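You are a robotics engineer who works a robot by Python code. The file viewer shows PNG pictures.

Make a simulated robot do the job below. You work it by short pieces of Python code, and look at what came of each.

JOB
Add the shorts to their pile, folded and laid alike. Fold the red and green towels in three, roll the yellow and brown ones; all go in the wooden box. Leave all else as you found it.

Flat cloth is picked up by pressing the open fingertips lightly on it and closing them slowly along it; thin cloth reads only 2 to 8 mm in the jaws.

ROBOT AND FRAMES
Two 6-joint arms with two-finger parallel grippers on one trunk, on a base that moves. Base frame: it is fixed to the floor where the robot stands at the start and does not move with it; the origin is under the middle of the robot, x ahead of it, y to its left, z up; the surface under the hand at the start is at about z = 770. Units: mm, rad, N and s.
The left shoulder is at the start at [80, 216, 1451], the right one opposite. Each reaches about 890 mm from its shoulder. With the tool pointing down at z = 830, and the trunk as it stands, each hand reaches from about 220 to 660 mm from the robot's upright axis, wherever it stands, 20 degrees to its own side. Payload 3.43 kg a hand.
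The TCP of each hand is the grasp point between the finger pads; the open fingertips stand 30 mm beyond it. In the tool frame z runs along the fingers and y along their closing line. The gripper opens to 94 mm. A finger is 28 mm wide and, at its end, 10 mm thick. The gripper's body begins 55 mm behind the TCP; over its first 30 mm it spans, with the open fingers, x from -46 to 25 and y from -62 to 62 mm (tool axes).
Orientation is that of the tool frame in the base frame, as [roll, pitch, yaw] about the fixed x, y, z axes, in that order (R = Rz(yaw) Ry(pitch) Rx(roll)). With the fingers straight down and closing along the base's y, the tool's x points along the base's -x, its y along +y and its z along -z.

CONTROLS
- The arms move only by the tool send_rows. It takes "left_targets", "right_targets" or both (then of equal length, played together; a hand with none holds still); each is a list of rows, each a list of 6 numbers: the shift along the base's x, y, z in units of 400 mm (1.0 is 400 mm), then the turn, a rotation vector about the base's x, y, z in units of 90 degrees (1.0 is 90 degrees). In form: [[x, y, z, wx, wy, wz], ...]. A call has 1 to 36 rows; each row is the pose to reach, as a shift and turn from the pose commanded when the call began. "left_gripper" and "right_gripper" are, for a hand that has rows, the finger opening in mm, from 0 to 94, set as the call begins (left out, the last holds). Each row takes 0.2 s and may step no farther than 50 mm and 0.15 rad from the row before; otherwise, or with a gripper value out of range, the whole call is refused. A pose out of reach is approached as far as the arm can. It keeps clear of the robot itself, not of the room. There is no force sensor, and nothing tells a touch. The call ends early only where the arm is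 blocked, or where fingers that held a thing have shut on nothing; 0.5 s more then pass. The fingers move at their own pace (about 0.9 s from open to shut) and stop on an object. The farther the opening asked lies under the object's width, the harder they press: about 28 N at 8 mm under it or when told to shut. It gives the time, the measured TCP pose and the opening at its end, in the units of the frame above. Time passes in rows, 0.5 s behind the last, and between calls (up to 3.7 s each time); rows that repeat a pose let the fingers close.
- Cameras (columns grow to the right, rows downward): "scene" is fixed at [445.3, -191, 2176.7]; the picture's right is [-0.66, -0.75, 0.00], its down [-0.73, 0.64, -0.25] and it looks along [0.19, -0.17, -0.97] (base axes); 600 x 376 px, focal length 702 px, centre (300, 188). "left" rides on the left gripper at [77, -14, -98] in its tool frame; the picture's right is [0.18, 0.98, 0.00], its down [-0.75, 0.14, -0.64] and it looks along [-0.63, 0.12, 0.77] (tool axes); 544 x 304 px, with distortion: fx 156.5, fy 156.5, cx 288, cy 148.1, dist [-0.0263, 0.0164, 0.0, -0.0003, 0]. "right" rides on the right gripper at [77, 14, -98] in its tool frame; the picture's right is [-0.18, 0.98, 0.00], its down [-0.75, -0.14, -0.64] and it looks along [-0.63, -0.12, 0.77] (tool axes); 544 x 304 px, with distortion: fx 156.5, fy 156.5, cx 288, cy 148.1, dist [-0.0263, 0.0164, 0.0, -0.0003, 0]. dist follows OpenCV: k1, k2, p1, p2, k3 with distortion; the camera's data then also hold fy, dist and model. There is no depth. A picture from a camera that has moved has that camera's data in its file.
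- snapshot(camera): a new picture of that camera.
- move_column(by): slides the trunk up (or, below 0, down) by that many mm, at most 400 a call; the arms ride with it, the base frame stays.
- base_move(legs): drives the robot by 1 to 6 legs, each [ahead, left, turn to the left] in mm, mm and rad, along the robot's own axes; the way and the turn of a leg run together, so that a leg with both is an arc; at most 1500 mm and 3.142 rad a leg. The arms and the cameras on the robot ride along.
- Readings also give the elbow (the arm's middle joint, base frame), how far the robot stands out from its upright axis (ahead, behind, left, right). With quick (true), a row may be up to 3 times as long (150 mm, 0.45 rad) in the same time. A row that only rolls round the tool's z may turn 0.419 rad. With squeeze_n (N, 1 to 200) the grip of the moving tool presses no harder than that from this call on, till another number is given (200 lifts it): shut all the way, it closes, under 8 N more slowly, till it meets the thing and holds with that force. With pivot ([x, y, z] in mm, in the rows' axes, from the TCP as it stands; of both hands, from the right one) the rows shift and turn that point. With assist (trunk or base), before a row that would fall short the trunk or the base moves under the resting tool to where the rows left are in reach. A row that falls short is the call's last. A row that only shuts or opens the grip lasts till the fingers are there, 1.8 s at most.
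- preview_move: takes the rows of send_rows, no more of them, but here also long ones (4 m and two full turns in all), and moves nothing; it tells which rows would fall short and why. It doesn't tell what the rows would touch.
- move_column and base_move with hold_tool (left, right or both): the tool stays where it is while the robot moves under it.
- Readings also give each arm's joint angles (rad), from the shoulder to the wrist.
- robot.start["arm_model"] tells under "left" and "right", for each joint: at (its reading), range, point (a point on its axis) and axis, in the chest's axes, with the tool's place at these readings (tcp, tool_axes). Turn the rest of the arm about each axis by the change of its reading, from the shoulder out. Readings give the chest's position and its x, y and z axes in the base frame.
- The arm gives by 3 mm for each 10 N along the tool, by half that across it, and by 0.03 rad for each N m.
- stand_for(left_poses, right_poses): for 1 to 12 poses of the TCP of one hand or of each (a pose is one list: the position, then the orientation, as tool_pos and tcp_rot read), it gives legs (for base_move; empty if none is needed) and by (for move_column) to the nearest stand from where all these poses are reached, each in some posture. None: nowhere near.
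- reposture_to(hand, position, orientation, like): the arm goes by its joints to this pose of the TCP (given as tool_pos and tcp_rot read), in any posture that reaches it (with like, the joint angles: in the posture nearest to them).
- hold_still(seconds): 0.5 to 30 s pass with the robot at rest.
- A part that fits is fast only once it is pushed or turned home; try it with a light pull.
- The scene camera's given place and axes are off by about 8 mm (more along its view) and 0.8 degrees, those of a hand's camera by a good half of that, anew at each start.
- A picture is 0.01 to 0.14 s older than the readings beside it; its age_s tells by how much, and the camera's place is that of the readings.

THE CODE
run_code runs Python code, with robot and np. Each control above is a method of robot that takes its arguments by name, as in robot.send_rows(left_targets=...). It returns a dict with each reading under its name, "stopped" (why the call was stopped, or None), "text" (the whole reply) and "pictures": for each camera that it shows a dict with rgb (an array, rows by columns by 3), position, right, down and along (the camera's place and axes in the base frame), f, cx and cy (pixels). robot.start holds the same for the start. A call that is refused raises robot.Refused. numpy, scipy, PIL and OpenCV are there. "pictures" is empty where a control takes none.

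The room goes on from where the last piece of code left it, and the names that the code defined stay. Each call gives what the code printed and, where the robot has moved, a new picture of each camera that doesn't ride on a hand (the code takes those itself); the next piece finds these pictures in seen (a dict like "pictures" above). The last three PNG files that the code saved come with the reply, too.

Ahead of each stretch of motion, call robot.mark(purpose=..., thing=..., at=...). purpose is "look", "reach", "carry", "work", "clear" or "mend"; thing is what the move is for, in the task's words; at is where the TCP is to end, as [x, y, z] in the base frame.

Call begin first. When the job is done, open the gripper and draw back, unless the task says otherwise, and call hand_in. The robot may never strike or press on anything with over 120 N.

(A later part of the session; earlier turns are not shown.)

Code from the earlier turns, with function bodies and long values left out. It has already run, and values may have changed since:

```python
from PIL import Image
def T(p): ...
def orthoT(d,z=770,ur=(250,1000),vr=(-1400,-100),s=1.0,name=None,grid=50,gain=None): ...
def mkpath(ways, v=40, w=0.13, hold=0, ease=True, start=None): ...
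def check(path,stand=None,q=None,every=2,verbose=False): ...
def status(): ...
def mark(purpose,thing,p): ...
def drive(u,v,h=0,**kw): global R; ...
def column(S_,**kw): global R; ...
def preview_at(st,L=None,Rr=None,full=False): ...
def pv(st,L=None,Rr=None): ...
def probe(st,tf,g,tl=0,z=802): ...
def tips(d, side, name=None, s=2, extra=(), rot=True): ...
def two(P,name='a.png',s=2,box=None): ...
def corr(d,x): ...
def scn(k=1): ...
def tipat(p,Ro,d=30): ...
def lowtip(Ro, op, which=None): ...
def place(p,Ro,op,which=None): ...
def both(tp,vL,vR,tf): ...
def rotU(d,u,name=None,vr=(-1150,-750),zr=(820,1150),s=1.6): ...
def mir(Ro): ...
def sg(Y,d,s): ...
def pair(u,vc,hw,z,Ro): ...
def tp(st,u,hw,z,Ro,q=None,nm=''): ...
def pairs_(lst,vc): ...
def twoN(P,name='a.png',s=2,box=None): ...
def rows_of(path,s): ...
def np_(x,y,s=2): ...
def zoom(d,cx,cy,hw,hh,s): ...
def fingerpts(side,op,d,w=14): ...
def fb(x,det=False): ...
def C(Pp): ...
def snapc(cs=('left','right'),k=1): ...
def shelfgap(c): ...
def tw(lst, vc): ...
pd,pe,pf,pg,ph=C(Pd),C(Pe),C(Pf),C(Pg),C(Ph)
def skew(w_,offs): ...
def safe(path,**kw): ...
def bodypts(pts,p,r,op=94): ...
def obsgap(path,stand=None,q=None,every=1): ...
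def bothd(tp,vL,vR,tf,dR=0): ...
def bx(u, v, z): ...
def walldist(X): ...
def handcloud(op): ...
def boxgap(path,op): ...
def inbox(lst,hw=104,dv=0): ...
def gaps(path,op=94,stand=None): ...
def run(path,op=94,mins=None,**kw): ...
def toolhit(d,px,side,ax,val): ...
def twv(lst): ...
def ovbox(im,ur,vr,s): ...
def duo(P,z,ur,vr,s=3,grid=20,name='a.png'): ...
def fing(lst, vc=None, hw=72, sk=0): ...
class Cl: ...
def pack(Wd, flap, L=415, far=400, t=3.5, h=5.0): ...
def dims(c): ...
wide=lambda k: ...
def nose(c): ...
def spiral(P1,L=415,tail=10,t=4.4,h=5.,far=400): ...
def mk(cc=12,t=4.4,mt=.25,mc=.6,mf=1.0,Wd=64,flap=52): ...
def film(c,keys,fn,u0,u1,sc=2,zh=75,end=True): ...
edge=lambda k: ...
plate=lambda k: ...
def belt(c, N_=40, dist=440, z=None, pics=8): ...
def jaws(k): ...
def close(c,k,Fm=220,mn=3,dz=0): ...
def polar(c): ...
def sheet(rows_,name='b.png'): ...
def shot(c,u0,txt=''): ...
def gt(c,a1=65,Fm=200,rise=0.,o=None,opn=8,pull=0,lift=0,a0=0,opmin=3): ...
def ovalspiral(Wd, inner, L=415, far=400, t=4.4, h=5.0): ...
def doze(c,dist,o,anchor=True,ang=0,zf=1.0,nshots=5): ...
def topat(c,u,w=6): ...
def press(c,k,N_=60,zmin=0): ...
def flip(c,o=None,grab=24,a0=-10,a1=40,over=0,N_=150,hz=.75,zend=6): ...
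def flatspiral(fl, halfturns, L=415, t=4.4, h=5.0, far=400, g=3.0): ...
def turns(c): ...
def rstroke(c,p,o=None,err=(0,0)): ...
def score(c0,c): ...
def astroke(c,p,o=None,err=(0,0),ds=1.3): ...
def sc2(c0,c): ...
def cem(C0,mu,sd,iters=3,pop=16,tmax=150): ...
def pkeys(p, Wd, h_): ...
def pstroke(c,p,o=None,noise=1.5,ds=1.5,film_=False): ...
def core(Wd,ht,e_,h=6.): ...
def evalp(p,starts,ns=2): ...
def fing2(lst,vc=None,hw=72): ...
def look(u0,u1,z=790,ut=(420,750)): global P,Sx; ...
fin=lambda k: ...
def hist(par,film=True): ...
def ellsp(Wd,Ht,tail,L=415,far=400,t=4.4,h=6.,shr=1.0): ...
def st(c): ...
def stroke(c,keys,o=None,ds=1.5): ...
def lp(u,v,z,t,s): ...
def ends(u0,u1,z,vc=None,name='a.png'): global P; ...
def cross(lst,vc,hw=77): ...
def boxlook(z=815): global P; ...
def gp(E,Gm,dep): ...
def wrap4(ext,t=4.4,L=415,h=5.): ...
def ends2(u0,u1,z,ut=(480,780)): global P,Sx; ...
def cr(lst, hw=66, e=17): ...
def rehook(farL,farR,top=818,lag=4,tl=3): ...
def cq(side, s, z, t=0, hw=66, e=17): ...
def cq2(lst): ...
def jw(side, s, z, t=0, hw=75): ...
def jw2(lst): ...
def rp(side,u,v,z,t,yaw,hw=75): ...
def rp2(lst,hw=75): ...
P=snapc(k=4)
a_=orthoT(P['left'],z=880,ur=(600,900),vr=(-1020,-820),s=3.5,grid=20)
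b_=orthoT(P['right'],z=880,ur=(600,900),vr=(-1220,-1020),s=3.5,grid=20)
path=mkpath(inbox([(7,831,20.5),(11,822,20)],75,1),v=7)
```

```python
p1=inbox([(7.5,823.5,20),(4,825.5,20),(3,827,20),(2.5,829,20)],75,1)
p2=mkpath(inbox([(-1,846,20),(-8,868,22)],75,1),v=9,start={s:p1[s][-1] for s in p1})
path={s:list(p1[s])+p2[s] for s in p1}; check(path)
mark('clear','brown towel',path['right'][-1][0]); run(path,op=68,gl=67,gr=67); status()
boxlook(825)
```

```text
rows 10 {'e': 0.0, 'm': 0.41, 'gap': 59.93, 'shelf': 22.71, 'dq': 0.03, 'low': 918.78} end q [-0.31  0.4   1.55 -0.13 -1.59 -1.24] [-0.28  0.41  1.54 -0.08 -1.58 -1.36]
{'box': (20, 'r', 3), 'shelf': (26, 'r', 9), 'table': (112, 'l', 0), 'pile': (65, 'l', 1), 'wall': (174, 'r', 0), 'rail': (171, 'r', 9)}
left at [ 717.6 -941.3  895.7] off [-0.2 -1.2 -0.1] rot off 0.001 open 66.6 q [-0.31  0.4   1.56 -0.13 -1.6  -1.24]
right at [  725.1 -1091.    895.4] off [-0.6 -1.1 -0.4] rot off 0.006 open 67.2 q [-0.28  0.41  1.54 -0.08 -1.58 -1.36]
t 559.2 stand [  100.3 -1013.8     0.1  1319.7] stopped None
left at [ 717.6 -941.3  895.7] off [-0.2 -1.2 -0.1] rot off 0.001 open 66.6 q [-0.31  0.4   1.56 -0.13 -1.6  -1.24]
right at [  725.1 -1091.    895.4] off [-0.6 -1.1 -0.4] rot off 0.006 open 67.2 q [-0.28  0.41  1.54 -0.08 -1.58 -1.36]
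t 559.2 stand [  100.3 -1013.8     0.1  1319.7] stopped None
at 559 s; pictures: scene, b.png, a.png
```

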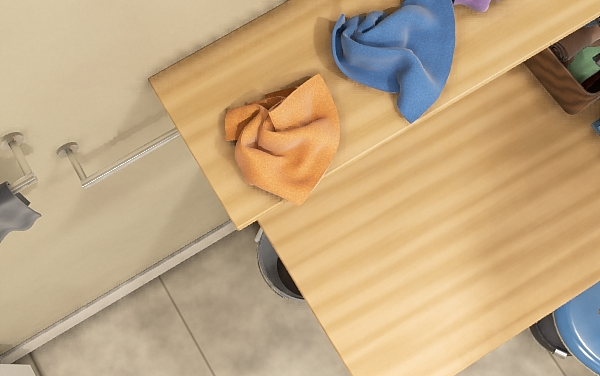

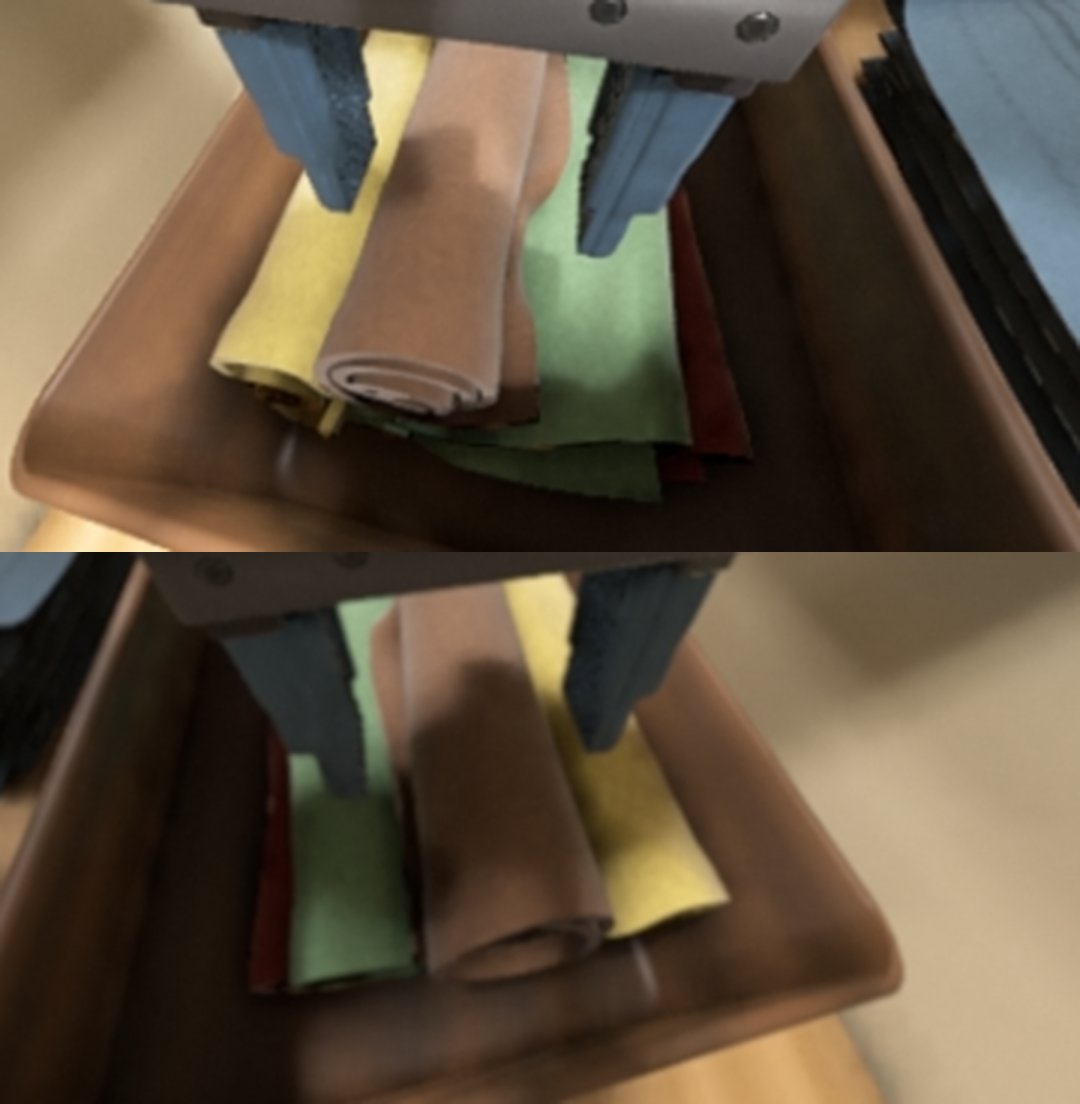

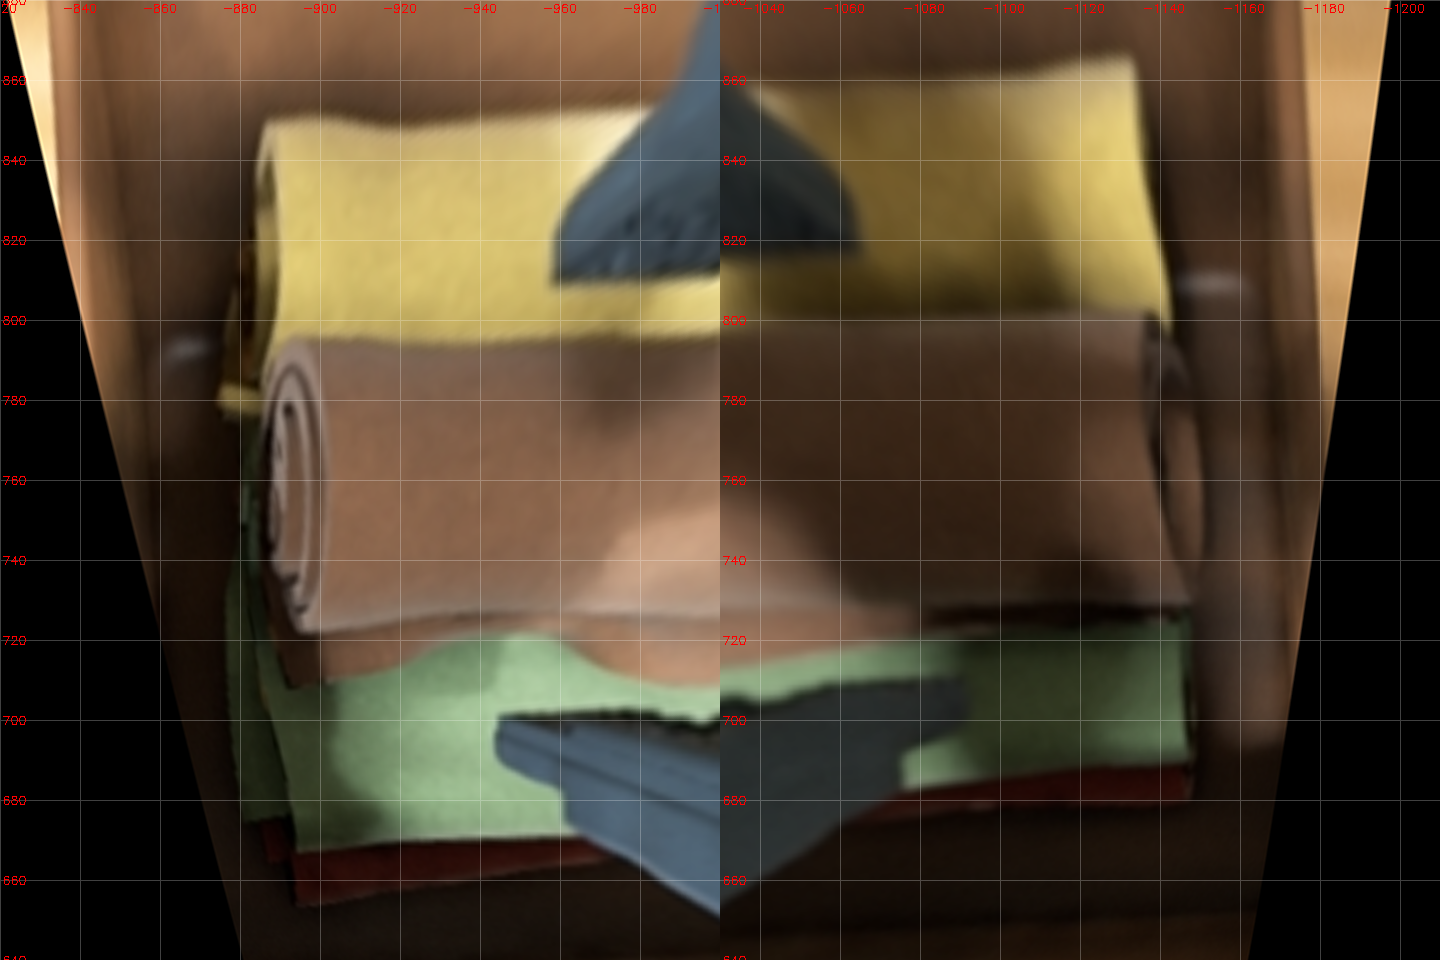

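```python
path=mkpath(inbox([(-22,893,26),(-60,930,31),(-120,962,35),(-185,975,37)],80,1),v=26); check(path)
mark('clear','brown towel',path['right'][-1][0]); run(path,op=94,gl=94,gr=94); status()
P=snapc(k=5); two(P,'b.png',2)
a_=orthoT(P['left'],z=825,ur=(300,900),vr=(-1020,-800),s=2.2,grid=50);b_=orthoT(P['right'],z=825,ur=(300,900),vr=(-1240,-1020),s=2.2,grid=50)
Image.fromarray(np.hstack([a_,b_])).save('a.png')
```

```text
rows 10 {'e': 0.0, 'm': 0.14, 'gap': 66.08, 'shelf': 22.88, 'dq': 0.12, 'low': 901.33} end q [-0.59 -0.01  2.4  -0.38 -1.82 -1.14] [-0.46 -0.04  2.43 -0.25 -1.78 -1.29]
{'box': (13, 'l', 2), 'shelf': (27, 'r', 0), 'table': (163, 'r', 0), 'pile': (62, 'l', 1), 'wall': (184, 'r', 0), 'rail': (174, 'r', 0)}
left at [ 533.4 -945.2  999.1] off [-0.6 -0.5  0.1] rot off 0.005 open 93.6 q [-0.59 -0.01  2.4  -0.38 -1.83 -1.14]
right at [  541.6 -1105.2   999.3] off [-0.7 -0.6  0.3] rot off 0.005 open 94.1 q [-0.45 -0.04  2.43 -0.24 -1.78 -1.29]
t 561.7 stand [  100.1 -1013.7     0.1  1319.7] stopped None
left at [ 533.4 -945.2  999.1] off [-0.6 -0.5  0.1] rot off 0.005 open 93.6 q [-0.59 -0.01  2.4  -0.38 -1.83 -1.14]
right at [  541.6 -1105.2   999.3] off [-0.7 -0.6  0.3] rot off 0.005 open 94.1 q [-0.45 -0.04  2.43 -0.24 -1.78 -1.29]
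t 561.7 stand [  100.1 -1013.7     0.1  1319.7] stopped None
at 562 s; pictures: scene, b.png, a.png
```

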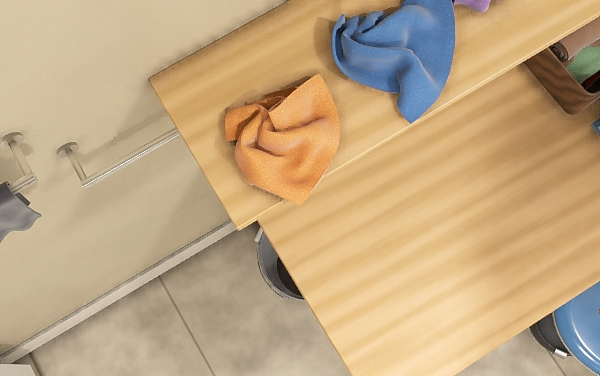

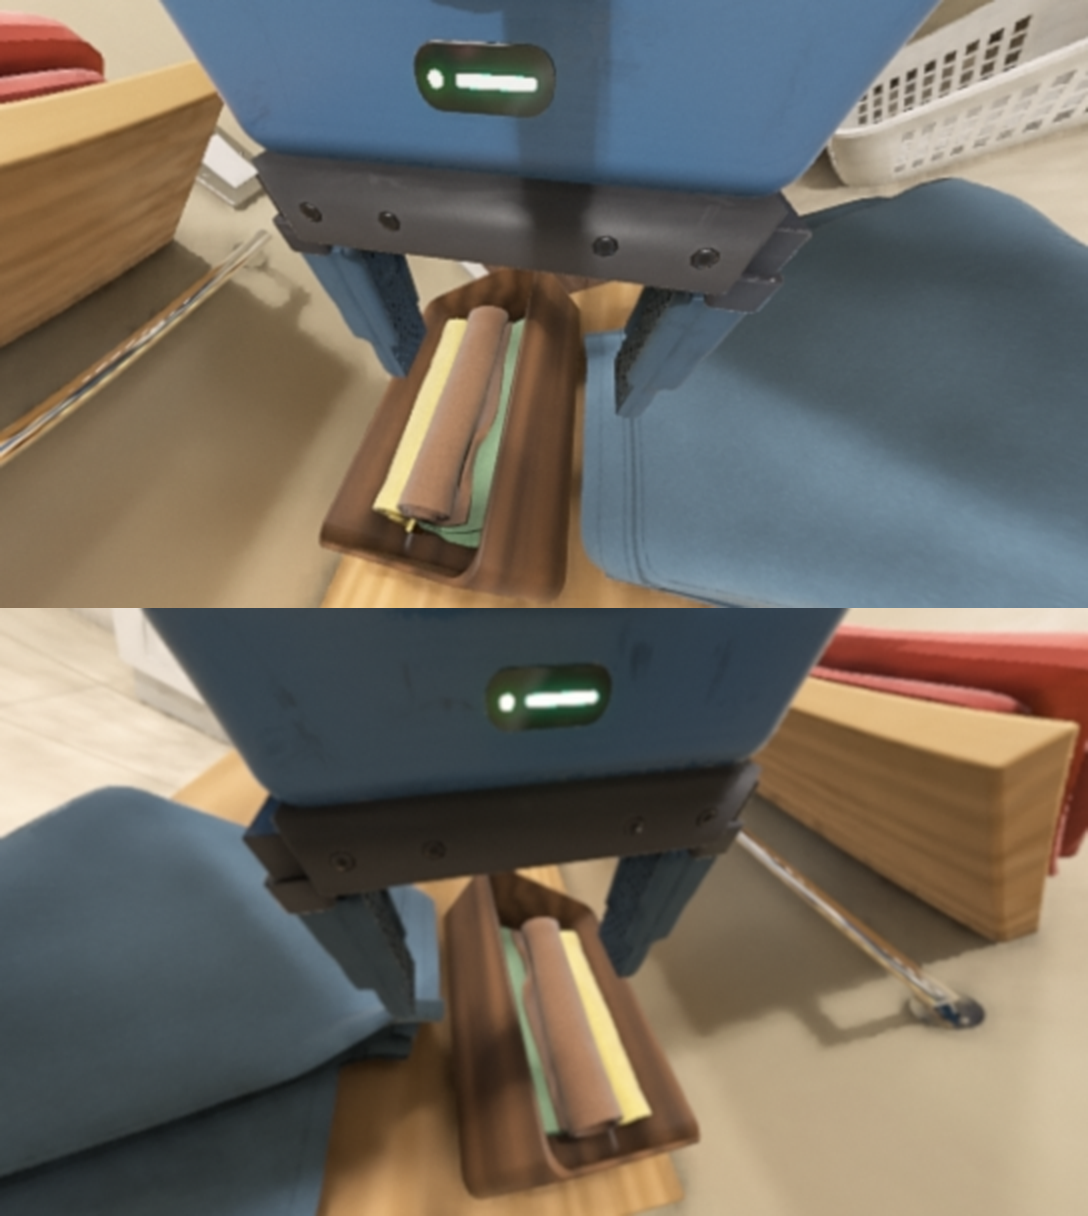

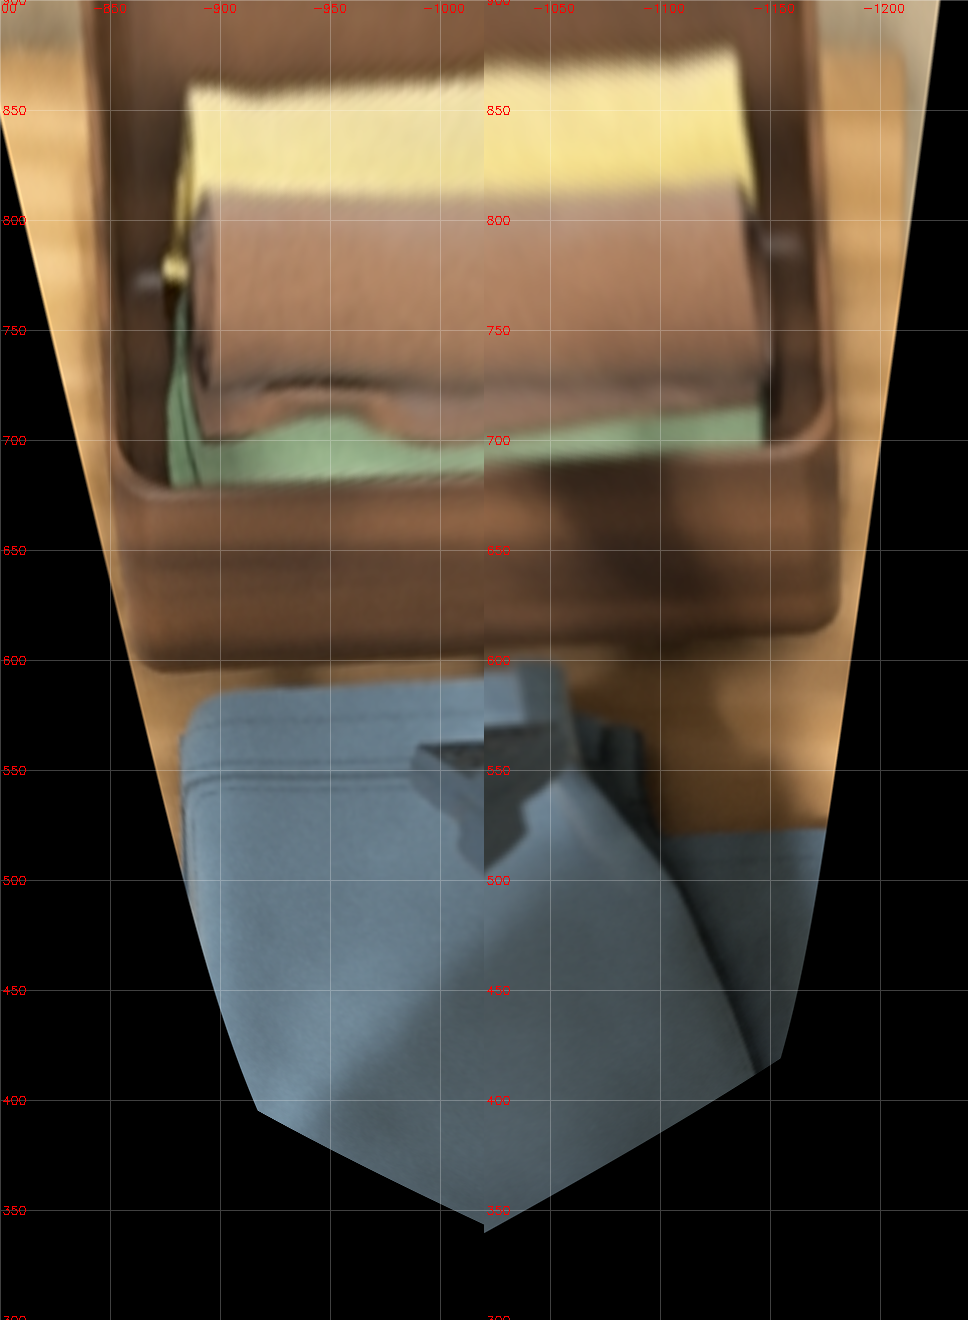

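```python
import os,glob
print([(f,os.path.getsize(f)) for f in sorted(glob.glob('*.png'),key=os.path.getmtime)])
def haspic(x,d=0):
    if isinstance(x,dict):
        if 'rgb' in x: return True
        if d<2: return any(haspic(v,d+1) for v in x.values())
    if isinstance(x,(list,tuple)) and d<2 and len(x)<400: return any(haspic(v,d+1) for v in x)
    return False
for k,v in list(globals().items()):
    if not k.startswith('_') and haspic(v):
        try:
            if 'rgb' in v: print(k,'pic',T(v['position']).round())
            else: print(k,{kk:(T(vv['position']).round().tolist() if isinstance(vv,dict) and 'position' in vv else '') for kk,vv in v.items() if haspic(vv,1)})
        except Exception as e: print(k,type(v),len(v))
s0=robot.start['pictures']; print(list(s0))
Sx=scn(3)
Image.fromarray(np.vstack([np.asarray(s0['scene']['rgb']).astype('uint8'),np.asarray(Sx['rgb']).astype('uint8')])).resize((1200,1504),Image.LANCZOS).save('c.png')
```

```text
[('scene.png', 862512), ('left.png', 606653), ('right.png', 535877), ('c.png', 328240), ('b.png', 855925), ('a.png', 586966)]
seen {'scene': [471.0, -115.0, 2177.0]}
P {'left': [457.0, -878.0, 1071.0], 'right': [471.0, -1186.0, 1071.0]}
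S pic [ 471. -115. 2177.]
A pic [ 629. -396.  988.]
P0 {'scene': [471.0, -115.0, 2177.0], 'left': [455.0, 21.0, 1098.0], 'right': [383.0, -464.0, 1097.0]}
A1 {'left': [454.0, -608.0, 1098.0], 'right': [305.0, -1075.0, 1098.0], 'scene': [471.0, -115.0, 2177.0]}
S0 pic [ 471. -115. 2177.]
Pc {'left': [539.0, -471.0, 1168.0], 'right': [538.0, -843.0, 1167.0]}
Pd {'left': [497.0, -854.0, 1168.0], 'right': [494.0, -1225.0, 1167.0]}
L_ pic [ 497. -854. 1168.]
R_ pic [  494. -1225.  1167.]
Pe {'left': [390.0, -848.0, 1031.0], 'right': [390.0, -1220.0, 1030.0]}
Pf {'left': [231.0, -847.0, 959.0], 'right': [232.0, -1219.0, 958.0]}
Pg {'left': [599.0, -758.0, 1198.0], 'right': [600.0, -1136.0, 1199.0]}
Ph {'left': [599.0, -758.0, 1070.0], 'right': [600.0, -1135.0, 1070.0]}
Ah {'left': [599.0, -758.0, 1070.0], 'right': [600.0, -1135.0, 1070.0]}
pf {'left': [229.0, -851.0, 961.0], 'right': [228.0, -1219.0, 960.0]}
pd {'left': [495.0, -858.0, 1170.0], 'right': [491.0, -1225.0, 1170.0]}
pe {'left': [388.0, -852.0, 1034.0], 'right': [387.0, -1219.0, 1033.0]}
pg {'left': [596.0, -754.0, 1195.0], 'right': [599.0, -1139.0, 1200.0]}
ph {'left': [596.0, -754.0, 1066.0], 'right': [598.0, -1138.0, 1071.0]}
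Sx pic [ 471. -112. 2175.]
['scene', 'right', 'left']
at 562 s; pictures: c.png
```

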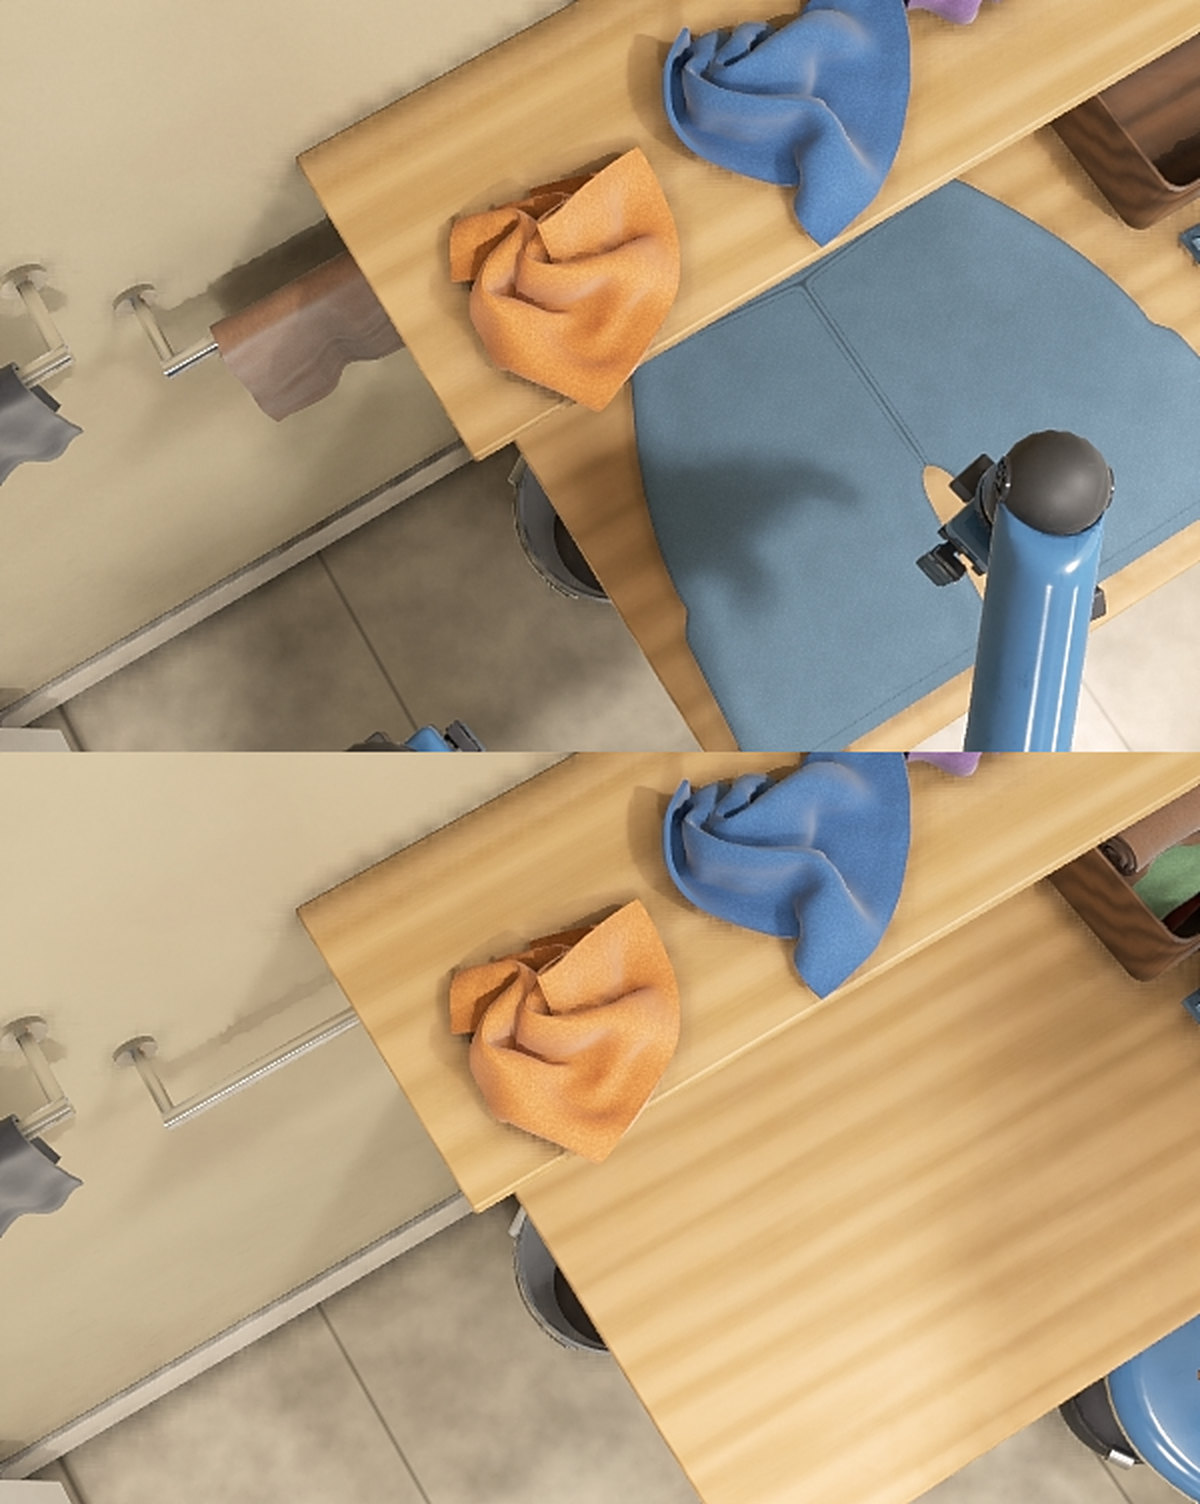

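```python
def o2(PP,z): 
    return np.hstack([orthoT(PP['left'],z=z,ur=(280,640),vr=(-1030,-820),s=1.8,grid=50),orthoT(PP['right'],z=z,ur=(280,640),vr=(-1250,-1030),s=1.8,grid=50)])
Image.fromarray(np.vstack([np.hstack([o2(pd,805),o2(pe,805)]),np.hstack([o2(pg,825),o2(P,825)])])).save('a.png')
```

```text
at 562 s; pictures: a.png
```

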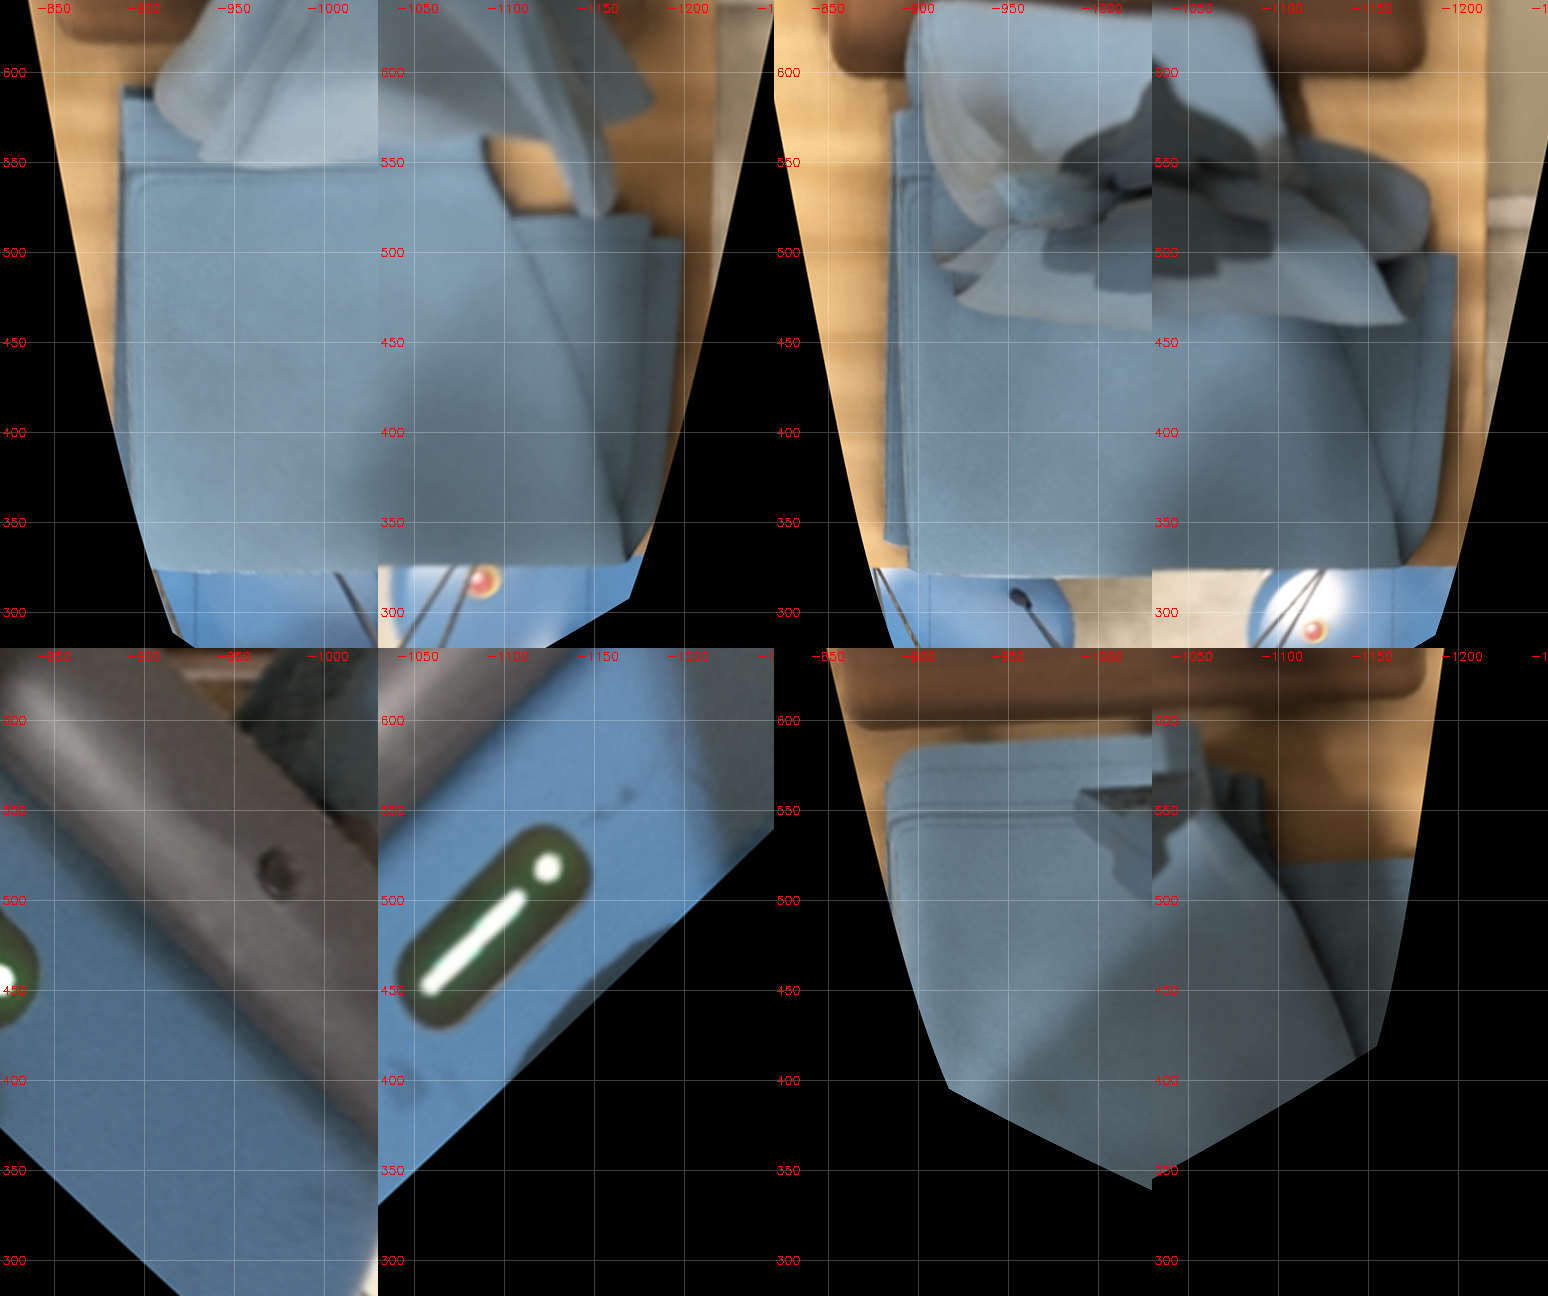

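Request:
hand_in()

```text
Handed in.
```

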